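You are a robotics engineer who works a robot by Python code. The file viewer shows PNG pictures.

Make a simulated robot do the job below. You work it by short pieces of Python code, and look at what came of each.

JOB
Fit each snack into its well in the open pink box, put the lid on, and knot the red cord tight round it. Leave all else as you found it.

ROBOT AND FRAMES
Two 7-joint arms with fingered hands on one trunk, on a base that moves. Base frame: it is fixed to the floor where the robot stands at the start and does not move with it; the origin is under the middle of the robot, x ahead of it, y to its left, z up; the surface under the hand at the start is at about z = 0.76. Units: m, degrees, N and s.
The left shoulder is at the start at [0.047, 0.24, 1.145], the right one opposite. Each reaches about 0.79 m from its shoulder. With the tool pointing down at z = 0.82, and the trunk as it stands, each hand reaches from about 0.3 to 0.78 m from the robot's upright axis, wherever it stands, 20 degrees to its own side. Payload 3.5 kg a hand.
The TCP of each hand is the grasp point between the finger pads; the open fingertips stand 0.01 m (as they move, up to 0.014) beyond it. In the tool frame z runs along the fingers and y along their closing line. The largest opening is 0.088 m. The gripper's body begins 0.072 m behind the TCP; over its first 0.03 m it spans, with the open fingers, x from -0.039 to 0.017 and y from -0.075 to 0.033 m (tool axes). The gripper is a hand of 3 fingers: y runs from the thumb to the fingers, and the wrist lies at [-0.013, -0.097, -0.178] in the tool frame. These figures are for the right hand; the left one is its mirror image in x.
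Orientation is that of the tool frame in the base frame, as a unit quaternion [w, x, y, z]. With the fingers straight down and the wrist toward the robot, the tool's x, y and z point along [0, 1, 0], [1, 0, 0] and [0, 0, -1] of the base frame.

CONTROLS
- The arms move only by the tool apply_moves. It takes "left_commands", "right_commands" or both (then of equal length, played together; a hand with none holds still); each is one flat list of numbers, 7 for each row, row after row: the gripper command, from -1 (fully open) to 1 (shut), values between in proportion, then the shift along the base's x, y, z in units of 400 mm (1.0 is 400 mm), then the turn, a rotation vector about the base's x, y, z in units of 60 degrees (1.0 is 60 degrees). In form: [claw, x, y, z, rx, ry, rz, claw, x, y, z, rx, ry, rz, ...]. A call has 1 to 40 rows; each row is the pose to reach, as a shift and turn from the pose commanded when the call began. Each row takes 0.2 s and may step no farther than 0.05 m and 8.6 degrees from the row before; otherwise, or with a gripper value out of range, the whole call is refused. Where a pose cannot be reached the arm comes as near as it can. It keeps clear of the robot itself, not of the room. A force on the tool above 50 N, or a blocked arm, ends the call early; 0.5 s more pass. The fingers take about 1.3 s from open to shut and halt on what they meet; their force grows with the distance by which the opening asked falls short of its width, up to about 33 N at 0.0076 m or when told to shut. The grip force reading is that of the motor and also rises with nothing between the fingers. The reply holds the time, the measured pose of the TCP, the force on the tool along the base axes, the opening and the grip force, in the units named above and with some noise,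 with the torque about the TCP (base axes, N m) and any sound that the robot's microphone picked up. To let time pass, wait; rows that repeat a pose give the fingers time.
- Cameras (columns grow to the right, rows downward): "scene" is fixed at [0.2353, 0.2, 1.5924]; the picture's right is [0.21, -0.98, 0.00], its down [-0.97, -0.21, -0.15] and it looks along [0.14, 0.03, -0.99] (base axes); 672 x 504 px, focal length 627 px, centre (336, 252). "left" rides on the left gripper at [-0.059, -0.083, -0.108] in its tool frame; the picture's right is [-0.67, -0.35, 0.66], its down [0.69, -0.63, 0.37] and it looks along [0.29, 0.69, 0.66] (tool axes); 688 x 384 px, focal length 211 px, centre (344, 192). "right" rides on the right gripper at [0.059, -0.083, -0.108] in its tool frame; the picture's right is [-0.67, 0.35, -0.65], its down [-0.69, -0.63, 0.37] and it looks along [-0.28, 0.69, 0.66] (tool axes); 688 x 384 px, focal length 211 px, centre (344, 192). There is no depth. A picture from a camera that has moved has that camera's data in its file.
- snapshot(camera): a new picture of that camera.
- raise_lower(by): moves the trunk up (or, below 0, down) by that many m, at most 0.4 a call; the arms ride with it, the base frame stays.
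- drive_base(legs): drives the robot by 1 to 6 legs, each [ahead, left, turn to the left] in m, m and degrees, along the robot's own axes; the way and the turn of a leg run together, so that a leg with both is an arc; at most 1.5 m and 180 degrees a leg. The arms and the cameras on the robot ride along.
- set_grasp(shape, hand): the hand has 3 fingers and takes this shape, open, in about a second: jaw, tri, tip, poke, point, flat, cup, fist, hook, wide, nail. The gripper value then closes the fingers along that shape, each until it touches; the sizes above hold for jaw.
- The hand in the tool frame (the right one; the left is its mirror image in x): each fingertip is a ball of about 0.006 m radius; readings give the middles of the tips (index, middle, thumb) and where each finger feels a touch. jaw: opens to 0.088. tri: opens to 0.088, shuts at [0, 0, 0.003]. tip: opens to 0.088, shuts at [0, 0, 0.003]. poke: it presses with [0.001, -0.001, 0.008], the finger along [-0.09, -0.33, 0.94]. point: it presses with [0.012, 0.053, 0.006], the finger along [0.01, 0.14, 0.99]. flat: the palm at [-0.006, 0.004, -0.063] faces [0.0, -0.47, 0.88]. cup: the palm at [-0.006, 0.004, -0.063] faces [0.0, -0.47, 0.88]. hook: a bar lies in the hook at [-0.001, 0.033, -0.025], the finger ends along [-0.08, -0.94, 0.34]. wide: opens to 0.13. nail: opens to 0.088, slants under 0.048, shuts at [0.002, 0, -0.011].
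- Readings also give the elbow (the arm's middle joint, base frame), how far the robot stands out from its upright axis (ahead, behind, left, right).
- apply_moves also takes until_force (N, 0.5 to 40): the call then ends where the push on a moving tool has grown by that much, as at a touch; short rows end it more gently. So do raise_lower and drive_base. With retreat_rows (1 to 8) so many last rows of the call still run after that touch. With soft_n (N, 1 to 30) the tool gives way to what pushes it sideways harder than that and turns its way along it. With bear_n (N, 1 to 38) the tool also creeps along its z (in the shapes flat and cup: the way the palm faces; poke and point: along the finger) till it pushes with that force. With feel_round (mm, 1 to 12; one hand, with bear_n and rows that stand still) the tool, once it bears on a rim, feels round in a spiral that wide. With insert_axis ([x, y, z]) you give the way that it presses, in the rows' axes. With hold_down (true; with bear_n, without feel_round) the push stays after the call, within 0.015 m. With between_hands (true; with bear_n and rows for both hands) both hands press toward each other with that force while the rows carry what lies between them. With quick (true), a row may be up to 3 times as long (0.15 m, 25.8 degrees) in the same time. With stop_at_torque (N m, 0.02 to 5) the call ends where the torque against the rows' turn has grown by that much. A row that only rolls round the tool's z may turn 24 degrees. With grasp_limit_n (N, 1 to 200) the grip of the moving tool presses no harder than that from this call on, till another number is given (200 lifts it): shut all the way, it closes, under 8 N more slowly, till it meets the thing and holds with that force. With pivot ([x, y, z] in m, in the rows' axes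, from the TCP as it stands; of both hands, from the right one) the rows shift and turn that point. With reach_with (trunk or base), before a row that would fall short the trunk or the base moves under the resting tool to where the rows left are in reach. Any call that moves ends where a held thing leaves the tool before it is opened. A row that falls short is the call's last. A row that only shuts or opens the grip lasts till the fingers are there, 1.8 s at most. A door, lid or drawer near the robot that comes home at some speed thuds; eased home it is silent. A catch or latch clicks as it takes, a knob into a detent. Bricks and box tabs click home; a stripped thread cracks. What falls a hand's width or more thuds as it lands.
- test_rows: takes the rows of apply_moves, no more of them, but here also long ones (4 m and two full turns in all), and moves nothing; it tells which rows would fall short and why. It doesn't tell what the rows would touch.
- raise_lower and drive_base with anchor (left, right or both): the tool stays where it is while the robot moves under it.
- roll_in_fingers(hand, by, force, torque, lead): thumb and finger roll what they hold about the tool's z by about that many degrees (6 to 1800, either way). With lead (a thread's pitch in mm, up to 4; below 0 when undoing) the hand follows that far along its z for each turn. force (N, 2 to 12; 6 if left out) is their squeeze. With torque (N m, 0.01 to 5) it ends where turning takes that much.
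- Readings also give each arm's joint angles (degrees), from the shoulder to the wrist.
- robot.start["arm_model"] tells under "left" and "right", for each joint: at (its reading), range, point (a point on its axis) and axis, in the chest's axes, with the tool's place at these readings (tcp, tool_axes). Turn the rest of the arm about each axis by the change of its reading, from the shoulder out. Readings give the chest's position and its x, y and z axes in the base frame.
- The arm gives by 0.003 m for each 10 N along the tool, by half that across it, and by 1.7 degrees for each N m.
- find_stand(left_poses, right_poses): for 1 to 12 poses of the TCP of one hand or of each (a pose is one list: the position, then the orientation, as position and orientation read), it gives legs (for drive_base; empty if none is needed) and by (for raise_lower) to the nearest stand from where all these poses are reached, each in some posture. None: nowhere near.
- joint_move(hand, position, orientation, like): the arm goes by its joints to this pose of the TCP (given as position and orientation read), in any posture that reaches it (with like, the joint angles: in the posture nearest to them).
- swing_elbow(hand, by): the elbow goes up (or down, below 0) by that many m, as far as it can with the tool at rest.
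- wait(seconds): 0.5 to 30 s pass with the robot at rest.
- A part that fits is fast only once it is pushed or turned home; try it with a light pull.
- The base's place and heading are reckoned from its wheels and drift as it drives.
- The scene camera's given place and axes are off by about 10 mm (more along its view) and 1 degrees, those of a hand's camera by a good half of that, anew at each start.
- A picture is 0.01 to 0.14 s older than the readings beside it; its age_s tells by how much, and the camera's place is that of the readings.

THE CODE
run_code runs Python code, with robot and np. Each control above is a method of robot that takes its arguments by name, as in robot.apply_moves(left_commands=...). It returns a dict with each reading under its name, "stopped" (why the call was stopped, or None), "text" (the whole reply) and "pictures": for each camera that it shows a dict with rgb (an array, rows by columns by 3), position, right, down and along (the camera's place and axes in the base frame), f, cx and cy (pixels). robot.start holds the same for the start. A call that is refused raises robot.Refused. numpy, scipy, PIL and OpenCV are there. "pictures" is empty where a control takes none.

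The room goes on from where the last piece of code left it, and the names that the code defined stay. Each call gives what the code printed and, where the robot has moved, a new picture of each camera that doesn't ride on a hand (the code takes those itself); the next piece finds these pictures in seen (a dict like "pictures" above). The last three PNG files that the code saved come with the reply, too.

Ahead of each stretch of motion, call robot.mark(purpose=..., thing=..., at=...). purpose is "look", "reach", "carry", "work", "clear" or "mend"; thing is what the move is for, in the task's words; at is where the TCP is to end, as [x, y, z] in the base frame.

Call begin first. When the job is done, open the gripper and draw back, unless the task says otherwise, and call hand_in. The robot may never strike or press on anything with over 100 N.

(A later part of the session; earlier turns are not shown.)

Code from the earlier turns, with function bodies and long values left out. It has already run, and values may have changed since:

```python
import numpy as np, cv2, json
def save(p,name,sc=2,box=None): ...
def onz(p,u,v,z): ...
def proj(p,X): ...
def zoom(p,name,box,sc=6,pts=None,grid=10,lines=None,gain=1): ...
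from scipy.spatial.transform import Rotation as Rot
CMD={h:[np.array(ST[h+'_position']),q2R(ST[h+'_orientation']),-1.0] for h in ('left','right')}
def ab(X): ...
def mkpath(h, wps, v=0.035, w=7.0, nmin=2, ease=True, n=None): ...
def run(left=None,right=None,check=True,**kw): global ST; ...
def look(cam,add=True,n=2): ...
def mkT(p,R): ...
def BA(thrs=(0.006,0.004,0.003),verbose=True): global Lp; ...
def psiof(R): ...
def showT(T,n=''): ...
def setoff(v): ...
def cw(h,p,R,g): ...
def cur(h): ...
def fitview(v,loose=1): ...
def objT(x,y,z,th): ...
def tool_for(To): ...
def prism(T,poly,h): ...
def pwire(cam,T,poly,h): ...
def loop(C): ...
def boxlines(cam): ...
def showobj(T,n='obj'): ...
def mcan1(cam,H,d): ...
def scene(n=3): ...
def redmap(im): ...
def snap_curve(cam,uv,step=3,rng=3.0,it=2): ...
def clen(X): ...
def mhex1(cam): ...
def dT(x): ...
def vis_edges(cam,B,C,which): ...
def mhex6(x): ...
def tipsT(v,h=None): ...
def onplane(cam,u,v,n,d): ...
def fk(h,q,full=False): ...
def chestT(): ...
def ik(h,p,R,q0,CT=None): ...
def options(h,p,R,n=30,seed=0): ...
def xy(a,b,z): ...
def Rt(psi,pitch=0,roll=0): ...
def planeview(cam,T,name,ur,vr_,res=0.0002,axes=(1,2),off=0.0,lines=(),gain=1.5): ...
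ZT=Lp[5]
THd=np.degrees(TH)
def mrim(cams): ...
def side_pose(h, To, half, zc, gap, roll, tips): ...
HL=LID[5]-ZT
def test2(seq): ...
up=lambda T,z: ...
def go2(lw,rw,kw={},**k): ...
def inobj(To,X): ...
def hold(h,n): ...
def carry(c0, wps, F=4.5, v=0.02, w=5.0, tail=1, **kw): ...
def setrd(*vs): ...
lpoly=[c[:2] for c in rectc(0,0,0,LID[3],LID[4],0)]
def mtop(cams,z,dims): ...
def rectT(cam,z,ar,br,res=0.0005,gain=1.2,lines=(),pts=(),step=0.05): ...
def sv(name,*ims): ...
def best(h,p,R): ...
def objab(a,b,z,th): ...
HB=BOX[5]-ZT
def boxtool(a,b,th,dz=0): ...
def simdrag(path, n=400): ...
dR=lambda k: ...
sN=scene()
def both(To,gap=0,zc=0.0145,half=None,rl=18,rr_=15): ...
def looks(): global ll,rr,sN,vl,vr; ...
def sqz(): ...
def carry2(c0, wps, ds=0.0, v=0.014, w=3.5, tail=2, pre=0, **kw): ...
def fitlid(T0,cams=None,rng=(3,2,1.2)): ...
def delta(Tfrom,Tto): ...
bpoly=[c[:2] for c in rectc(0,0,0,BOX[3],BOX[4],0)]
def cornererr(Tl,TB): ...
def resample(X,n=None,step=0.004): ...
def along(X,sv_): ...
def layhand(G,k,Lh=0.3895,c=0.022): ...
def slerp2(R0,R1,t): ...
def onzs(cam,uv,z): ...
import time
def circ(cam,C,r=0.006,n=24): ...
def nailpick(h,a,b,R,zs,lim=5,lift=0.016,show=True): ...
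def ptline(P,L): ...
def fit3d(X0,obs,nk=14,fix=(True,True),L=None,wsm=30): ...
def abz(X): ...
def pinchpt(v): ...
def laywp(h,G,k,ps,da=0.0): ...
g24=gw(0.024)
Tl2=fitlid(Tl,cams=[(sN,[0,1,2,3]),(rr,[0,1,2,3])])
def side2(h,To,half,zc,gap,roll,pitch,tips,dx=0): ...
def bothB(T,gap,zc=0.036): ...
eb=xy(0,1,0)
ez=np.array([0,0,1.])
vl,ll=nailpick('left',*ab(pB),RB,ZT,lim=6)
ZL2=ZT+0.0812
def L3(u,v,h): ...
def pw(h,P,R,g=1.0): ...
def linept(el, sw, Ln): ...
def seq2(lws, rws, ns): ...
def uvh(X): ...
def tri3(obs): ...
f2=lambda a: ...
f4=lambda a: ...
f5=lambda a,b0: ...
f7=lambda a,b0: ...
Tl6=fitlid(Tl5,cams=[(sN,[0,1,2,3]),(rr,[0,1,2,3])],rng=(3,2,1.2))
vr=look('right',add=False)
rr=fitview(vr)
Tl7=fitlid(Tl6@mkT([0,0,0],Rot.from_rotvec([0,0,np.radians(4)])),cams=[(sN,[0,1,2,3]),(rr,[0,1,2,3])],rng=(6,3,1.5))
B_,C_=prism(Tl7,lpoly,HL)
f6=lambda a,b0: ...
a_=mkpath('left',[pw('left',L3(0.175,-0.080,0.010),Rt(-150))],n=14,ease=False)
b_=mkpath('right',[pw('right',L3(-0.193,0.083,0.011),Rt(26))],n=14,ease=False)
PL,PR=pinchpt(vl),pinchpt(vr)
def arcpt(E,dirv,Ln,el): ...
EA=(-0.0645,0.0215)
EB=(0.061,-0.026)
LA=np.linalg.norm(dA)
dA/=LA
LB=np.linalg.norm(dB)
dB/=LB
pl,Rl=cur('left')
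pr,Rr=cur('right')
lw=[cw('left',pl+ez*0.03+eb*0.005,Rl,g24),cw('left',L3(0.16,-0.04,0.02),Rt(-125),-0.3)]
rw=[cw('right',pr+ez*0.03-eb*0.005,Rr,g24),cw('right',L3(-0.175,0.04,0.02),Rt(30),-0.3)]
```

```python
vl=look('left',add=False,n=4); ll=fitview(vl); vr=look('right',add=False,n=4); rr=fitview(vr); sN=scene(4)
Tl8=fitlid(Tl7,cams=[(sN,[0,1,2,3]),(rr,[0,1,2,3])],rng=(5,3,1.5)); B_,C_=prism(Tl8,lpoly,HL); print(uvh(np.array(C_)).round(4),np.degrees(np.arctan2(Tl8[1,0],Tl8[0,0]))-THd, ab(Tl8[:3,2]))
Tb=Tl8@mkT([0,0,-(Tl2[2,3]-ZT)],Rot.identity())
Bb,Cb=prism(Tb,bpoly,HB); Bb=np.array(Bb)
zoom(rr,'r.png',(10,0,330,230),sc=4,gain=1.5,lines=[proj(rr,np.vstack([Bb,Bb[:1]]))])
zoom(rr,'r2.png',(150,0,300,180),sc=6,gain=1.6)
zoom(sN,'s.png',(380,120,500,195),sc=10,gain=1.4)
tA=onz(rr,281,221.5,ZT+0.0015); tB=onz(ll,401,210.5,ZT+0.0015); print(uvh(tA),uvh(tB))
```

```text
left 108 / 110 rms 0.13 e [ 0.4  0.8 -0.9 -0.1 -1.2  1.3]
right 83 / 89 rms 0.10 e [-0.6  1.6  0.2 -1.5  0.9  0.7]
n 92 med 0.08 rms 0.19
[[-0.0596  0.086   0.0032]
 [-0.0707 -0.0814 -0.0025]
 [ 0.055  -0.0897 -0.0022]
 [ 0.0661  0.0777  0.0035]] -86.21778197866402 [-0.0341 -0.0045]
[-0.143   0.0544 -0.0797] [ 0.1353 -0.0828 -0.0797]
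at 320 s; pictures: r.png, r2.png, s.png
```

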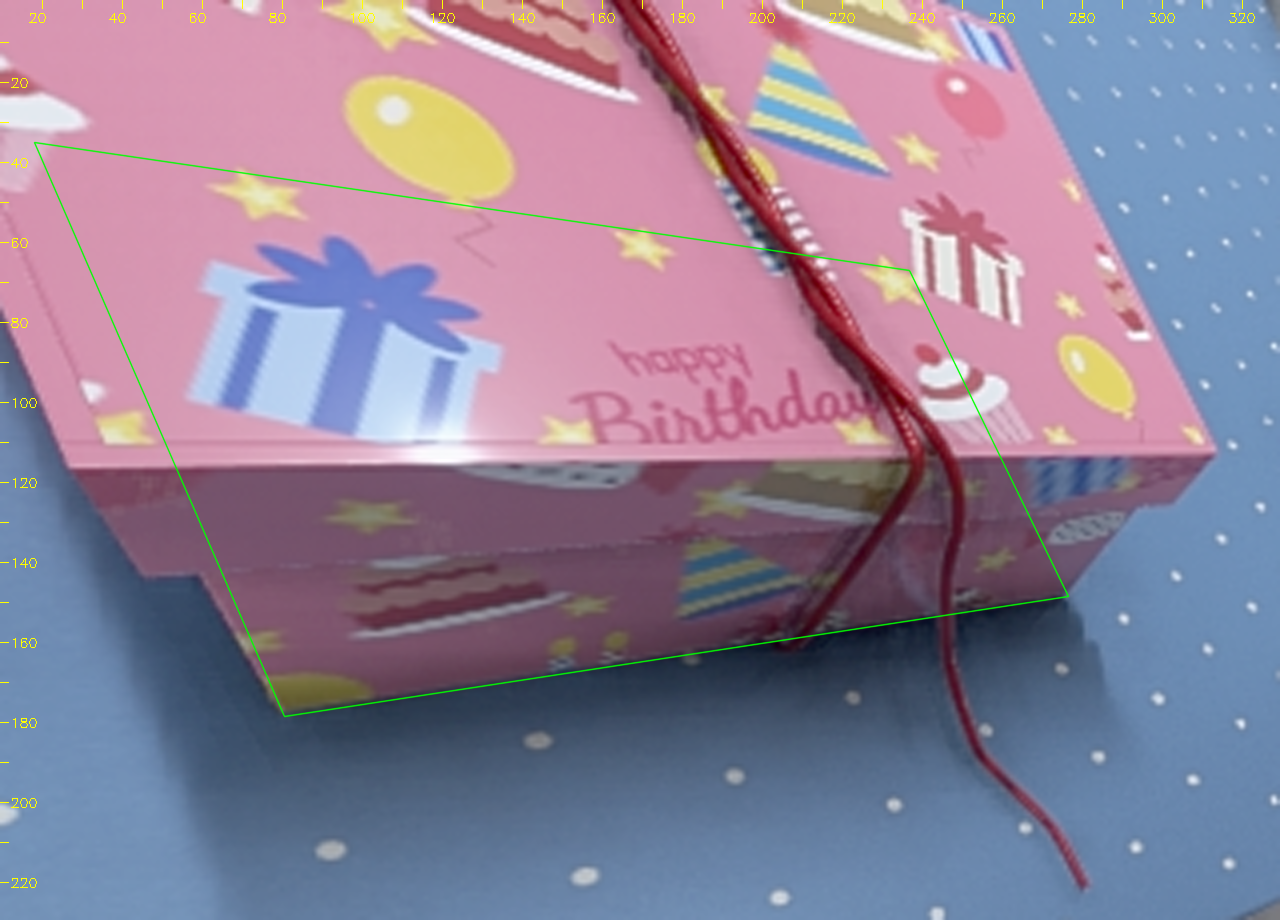

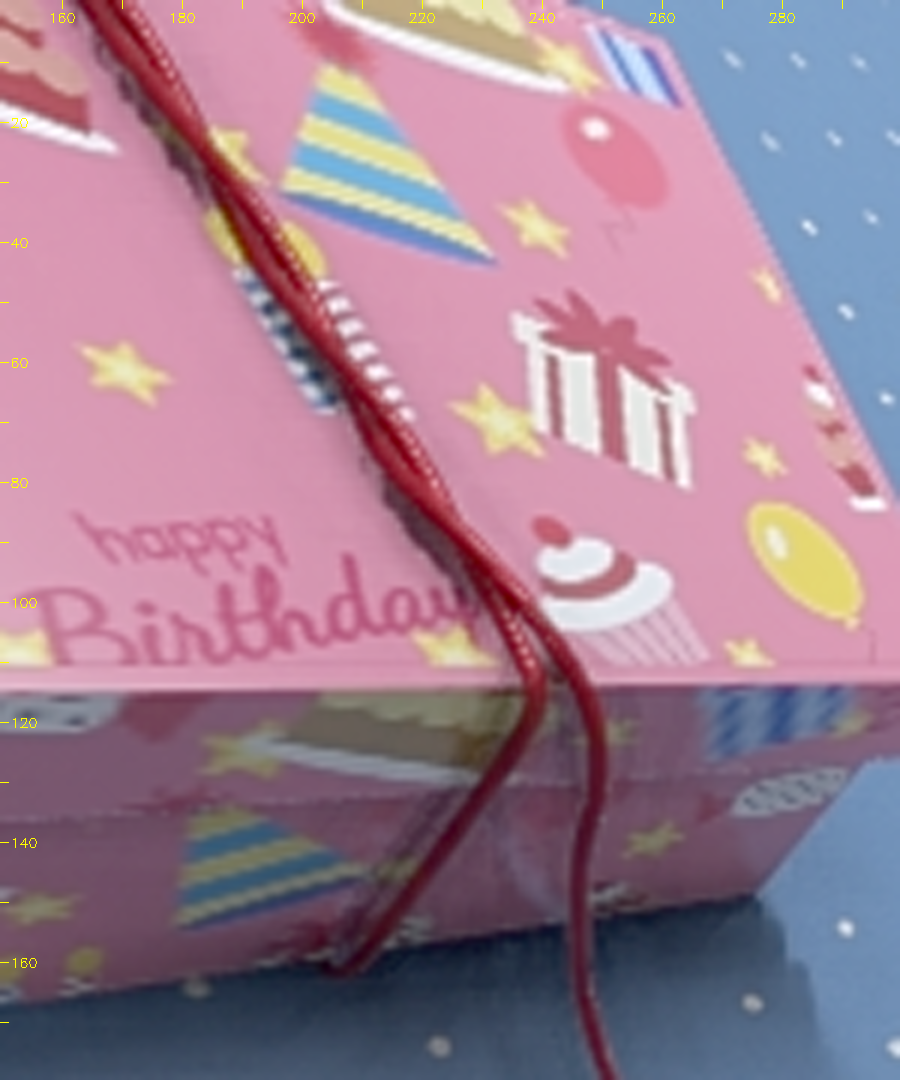

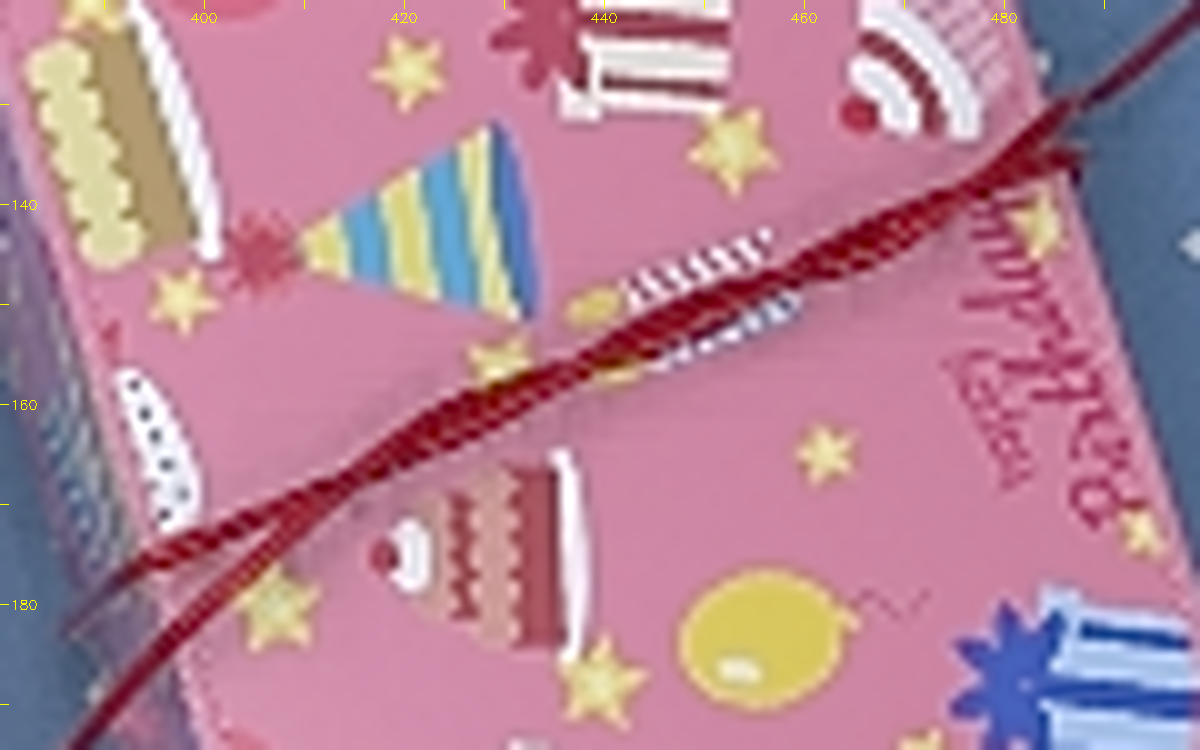

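```python
pl=L3(0.24,-0.04,0.10); pr=L3(-0.22,0.0,0.10)
print(pl,pr)
robot.mark(purpose='clear',thing='pink box',at=[float(x) for x in pl])
r=go2([cw('left',pl,Rt(-100),-1.0)],[cw('right',pr,Rt(30),-1.0)])
try:
    print(r['text'])
except Exception as e:
    print(r)
```

```text
[0.3496 0.3206 0.9419] [ 0.5777 -0.0809  0.9419]
t 322.0 stopped: None
left [0.3472 0.3224 0.9436] psi -75.6 z [ 0.004  0.002 -1.   ] F [0.6, 0.1, -0.4] T [-0.02, 0.0, -0.01] w 0.0822 gf 0.0
   tips [[-0.001, 0.0488, 0.0018], [0.0067, -0.0026, -0.0401], [0.0002, -0.0503, 0.0011]] q [58.7, 60.0, -49.9, 106.2, 128.7, -82.5, -27.6] elbow [0.0678, 0.5299, 1.1073]
right [ 0.5783 -0.0814  0.9408] psi 54.1 z [-0.001 -0.002 -1.   ] F [0.7, 0.6, 0.0] T [-0.03, 0.0, 0.01] w 0.0808 gf 0.1
   tips [[0.0008, 0.0465, 0.0028], [-0.0076, -0.0031, -0.04], [0.0, -0.0499, 0.0012]] q [22.5, 75.3, -15.7, 115.8, 91.6, -69.3, 27.3] elbow [0.3675, -0.4003, 1.1003]
  > left joints allow a turn about the tool's z of: [70.0, -130.0]
  > right joints allow a turn about the tool's z of: [90.0, -110.0]
t: 322.0
left_position: [0.3472, 0.3224, 0.9436]
left_orientation: [-0.001, 0.992, 0.125, 0.002]
left_force: [0.6, 0.1, -0.4]
left_torque: [-0.02, 0.0, -0.01]
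left_gripper_width: 0.0822
left_finger_force: 0.0
left_shape: nail
left_fingertips: [[-0.001, 0.0488, 0.0018], [0.0067, -0.0026, -0.0401], [0.0002, -0.0503, 0.0011]]
left_joint angles: [58.7, 60.0, -49.9, 106.2, 128.7, -82.5, -27.6]
left_elbow: [0.0678, 0.5299, 1.1073]
right_position: [0.5783, -0.0814, 0.9408]
right_orientation: [0.0, 0.308, 0.952, -0.001]
right_force: [0.7, 0.6, 0.0]
right_torque: [-0.03, 0.0, 0.01]
right_gripper_width: 0.0808
right_finger_force: 0.1
right_shape: nail
right_fingertips: [[0.0008, 0.0465, 0.0028], [-0.0076, -0.0031, -0.04], [0.0, -0.0499, 0.0012]]
right_joint angles: [22.5, 75.3, -15.7, 115.8, 91.6, -69.3, 27.3]
right_elbow: [0.3675, -0.4003, 1.1003]
left joints allow a turn about the tool's z of: [70.0, -130.0]
right joints allow a turn about the tool's z of: [90.0, -110.0]
trunk travel left (down, up): [-0.249, 0.205]
robot x, y, heading: [0.021, 0.0117, 25.5]
stands out: [0.516, 0.251, 0.52, 0.596]
chest position: [0.0283, 0.0129, 1.1738]
chest axes: [[0.8961, 0.4289, -0.1146], [-0.4317, 0.902, 0.0004], [0.1035, 0.0491, 0.9934]]
at 322 s; pictures: scene
```

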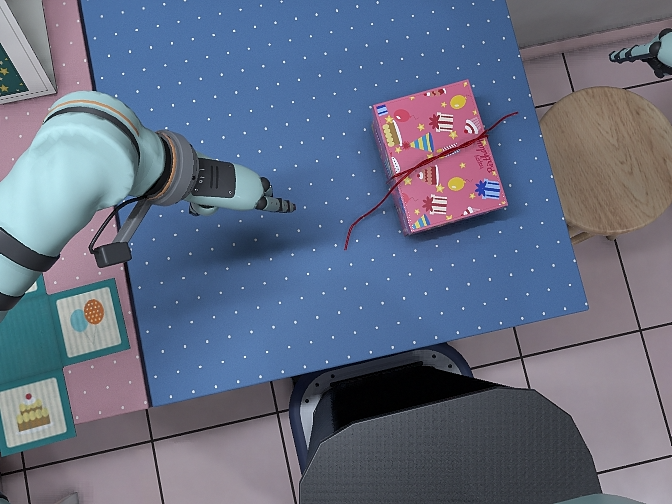

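```python
from PIL import Image
a=robot.snapshot(camera='scene')['pictures']['scene']['rgb']
robot.wait(seconds=4)
b=robot.snapshot(camera='scene')['pictures']['scene']['rgb']
def cr(x): return Image.fromarray(np.asarray(x).astype('uint8')).crop((330,60,550,270)).resize((880,840),Image.LANCZOS)
im=Image.new('RGB',(1760,840)); im.paste(cr(a),(0,0)); im.paste(cr(b),(880,0)); im.save('final_cmp.png')
vl=robot.snapshot(camera='left')['pictures']['left']['rgb']; vr=robot.snapshot(camera='right')['pictures']['right']['rgb']
Image.fromarray(np.asarray(vl).astype('uint8')).resize((1376,768),Image.LANCZOS).save('final_l.png')
Image.fromarray(np.asarray(vr).astype('uint8')).resize((1376,768),Image.LANCZOS).save('final_r.png')
```

```text
at 326 s; pictures: scene, final_cmp.png, final_l.png, final_r.png
```

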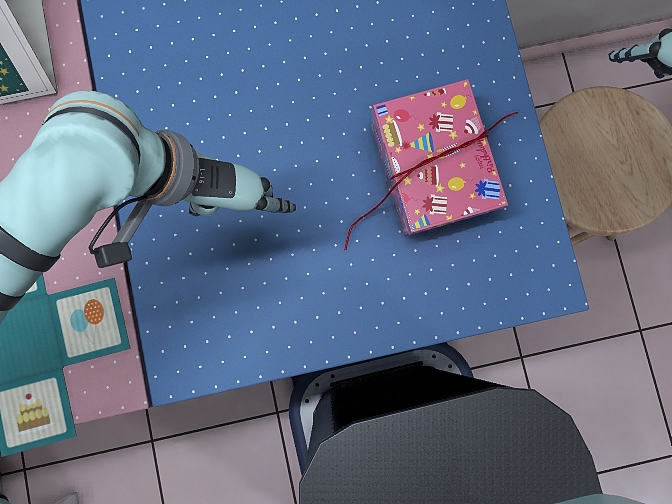

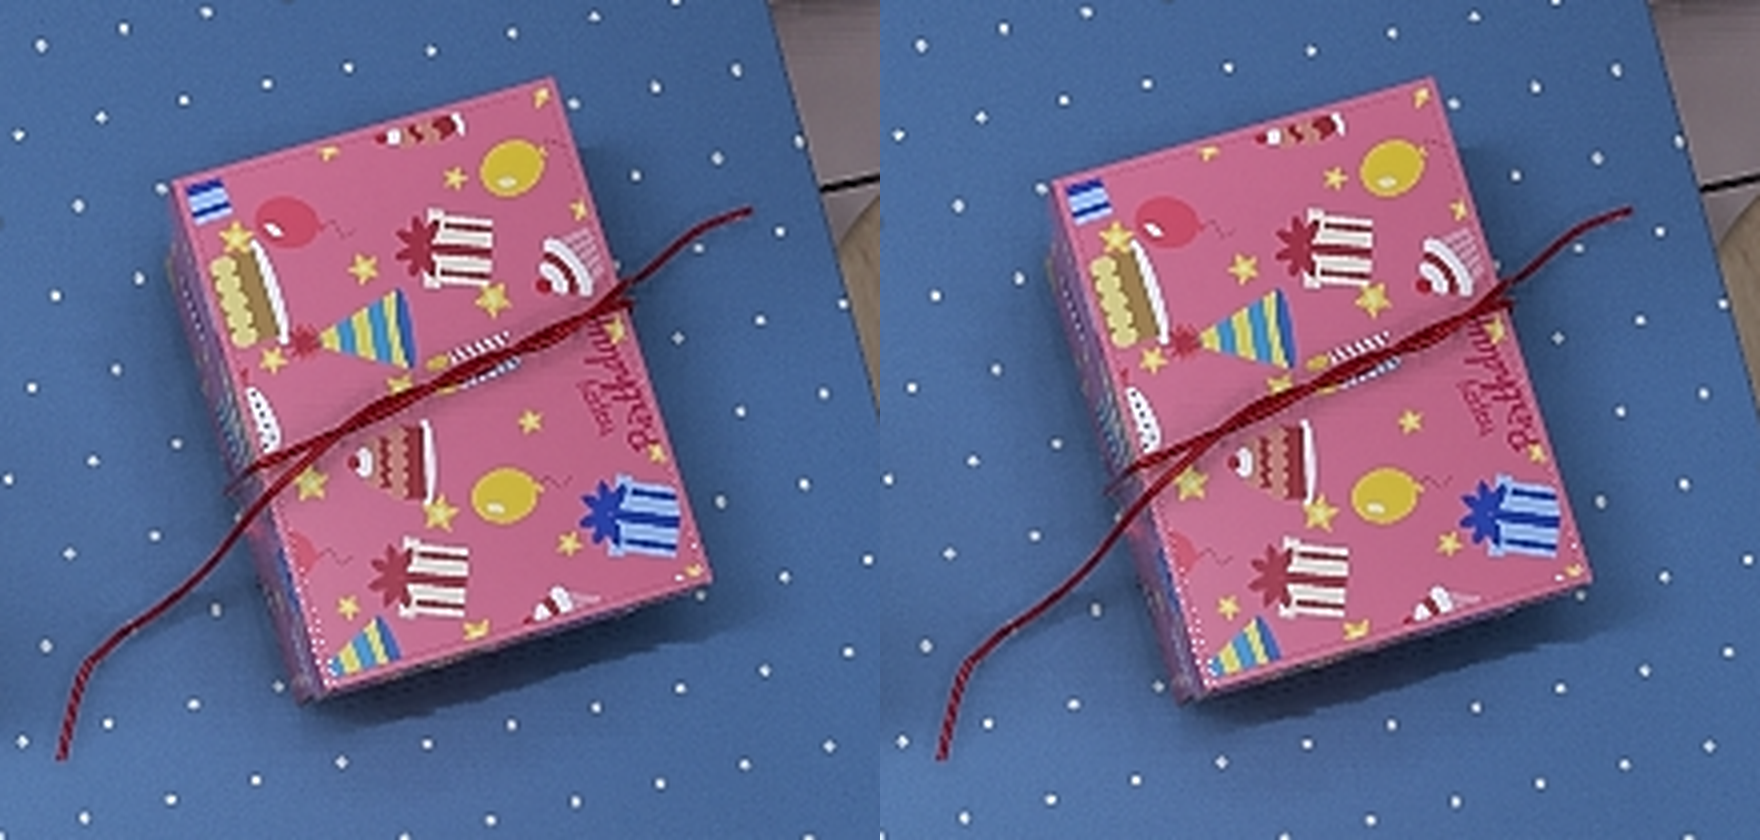

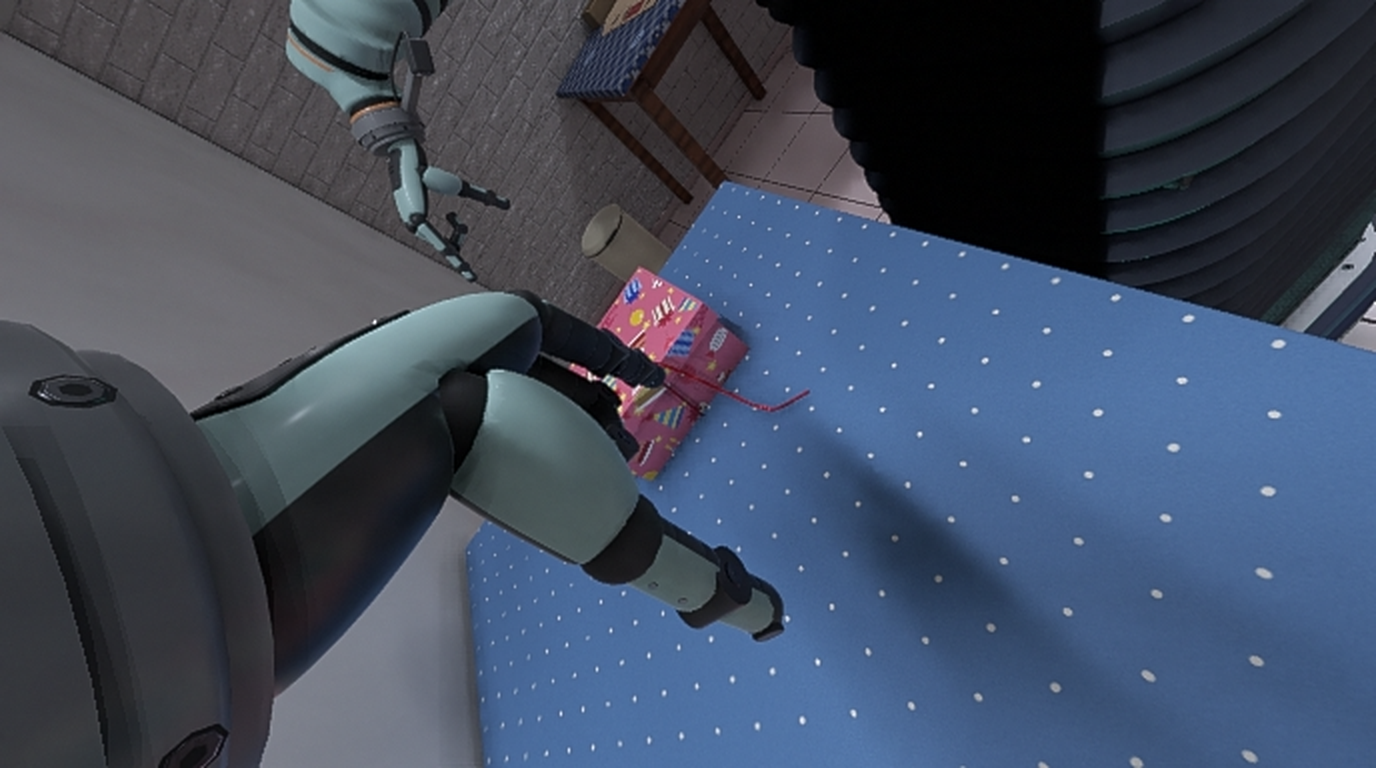

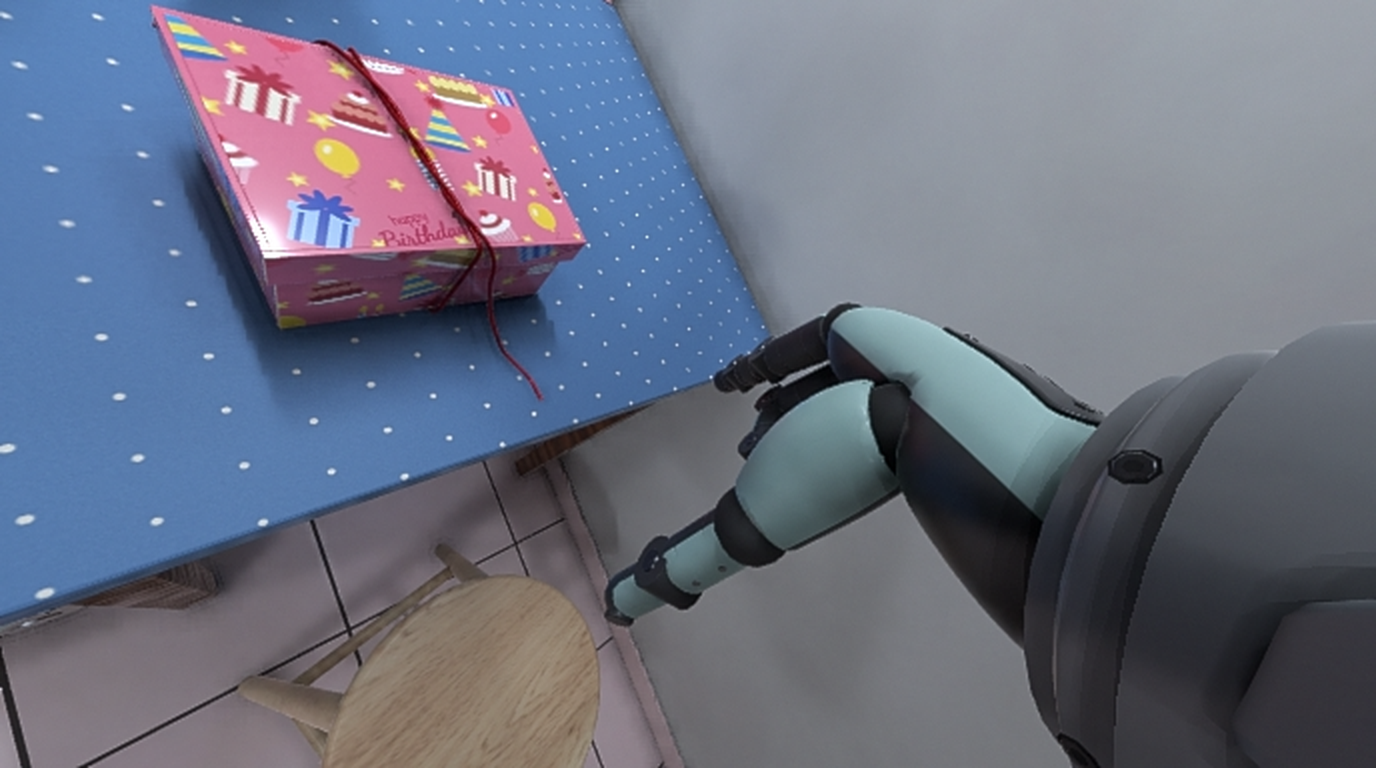

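Request:
hand_in()

```text
Handed in.
```

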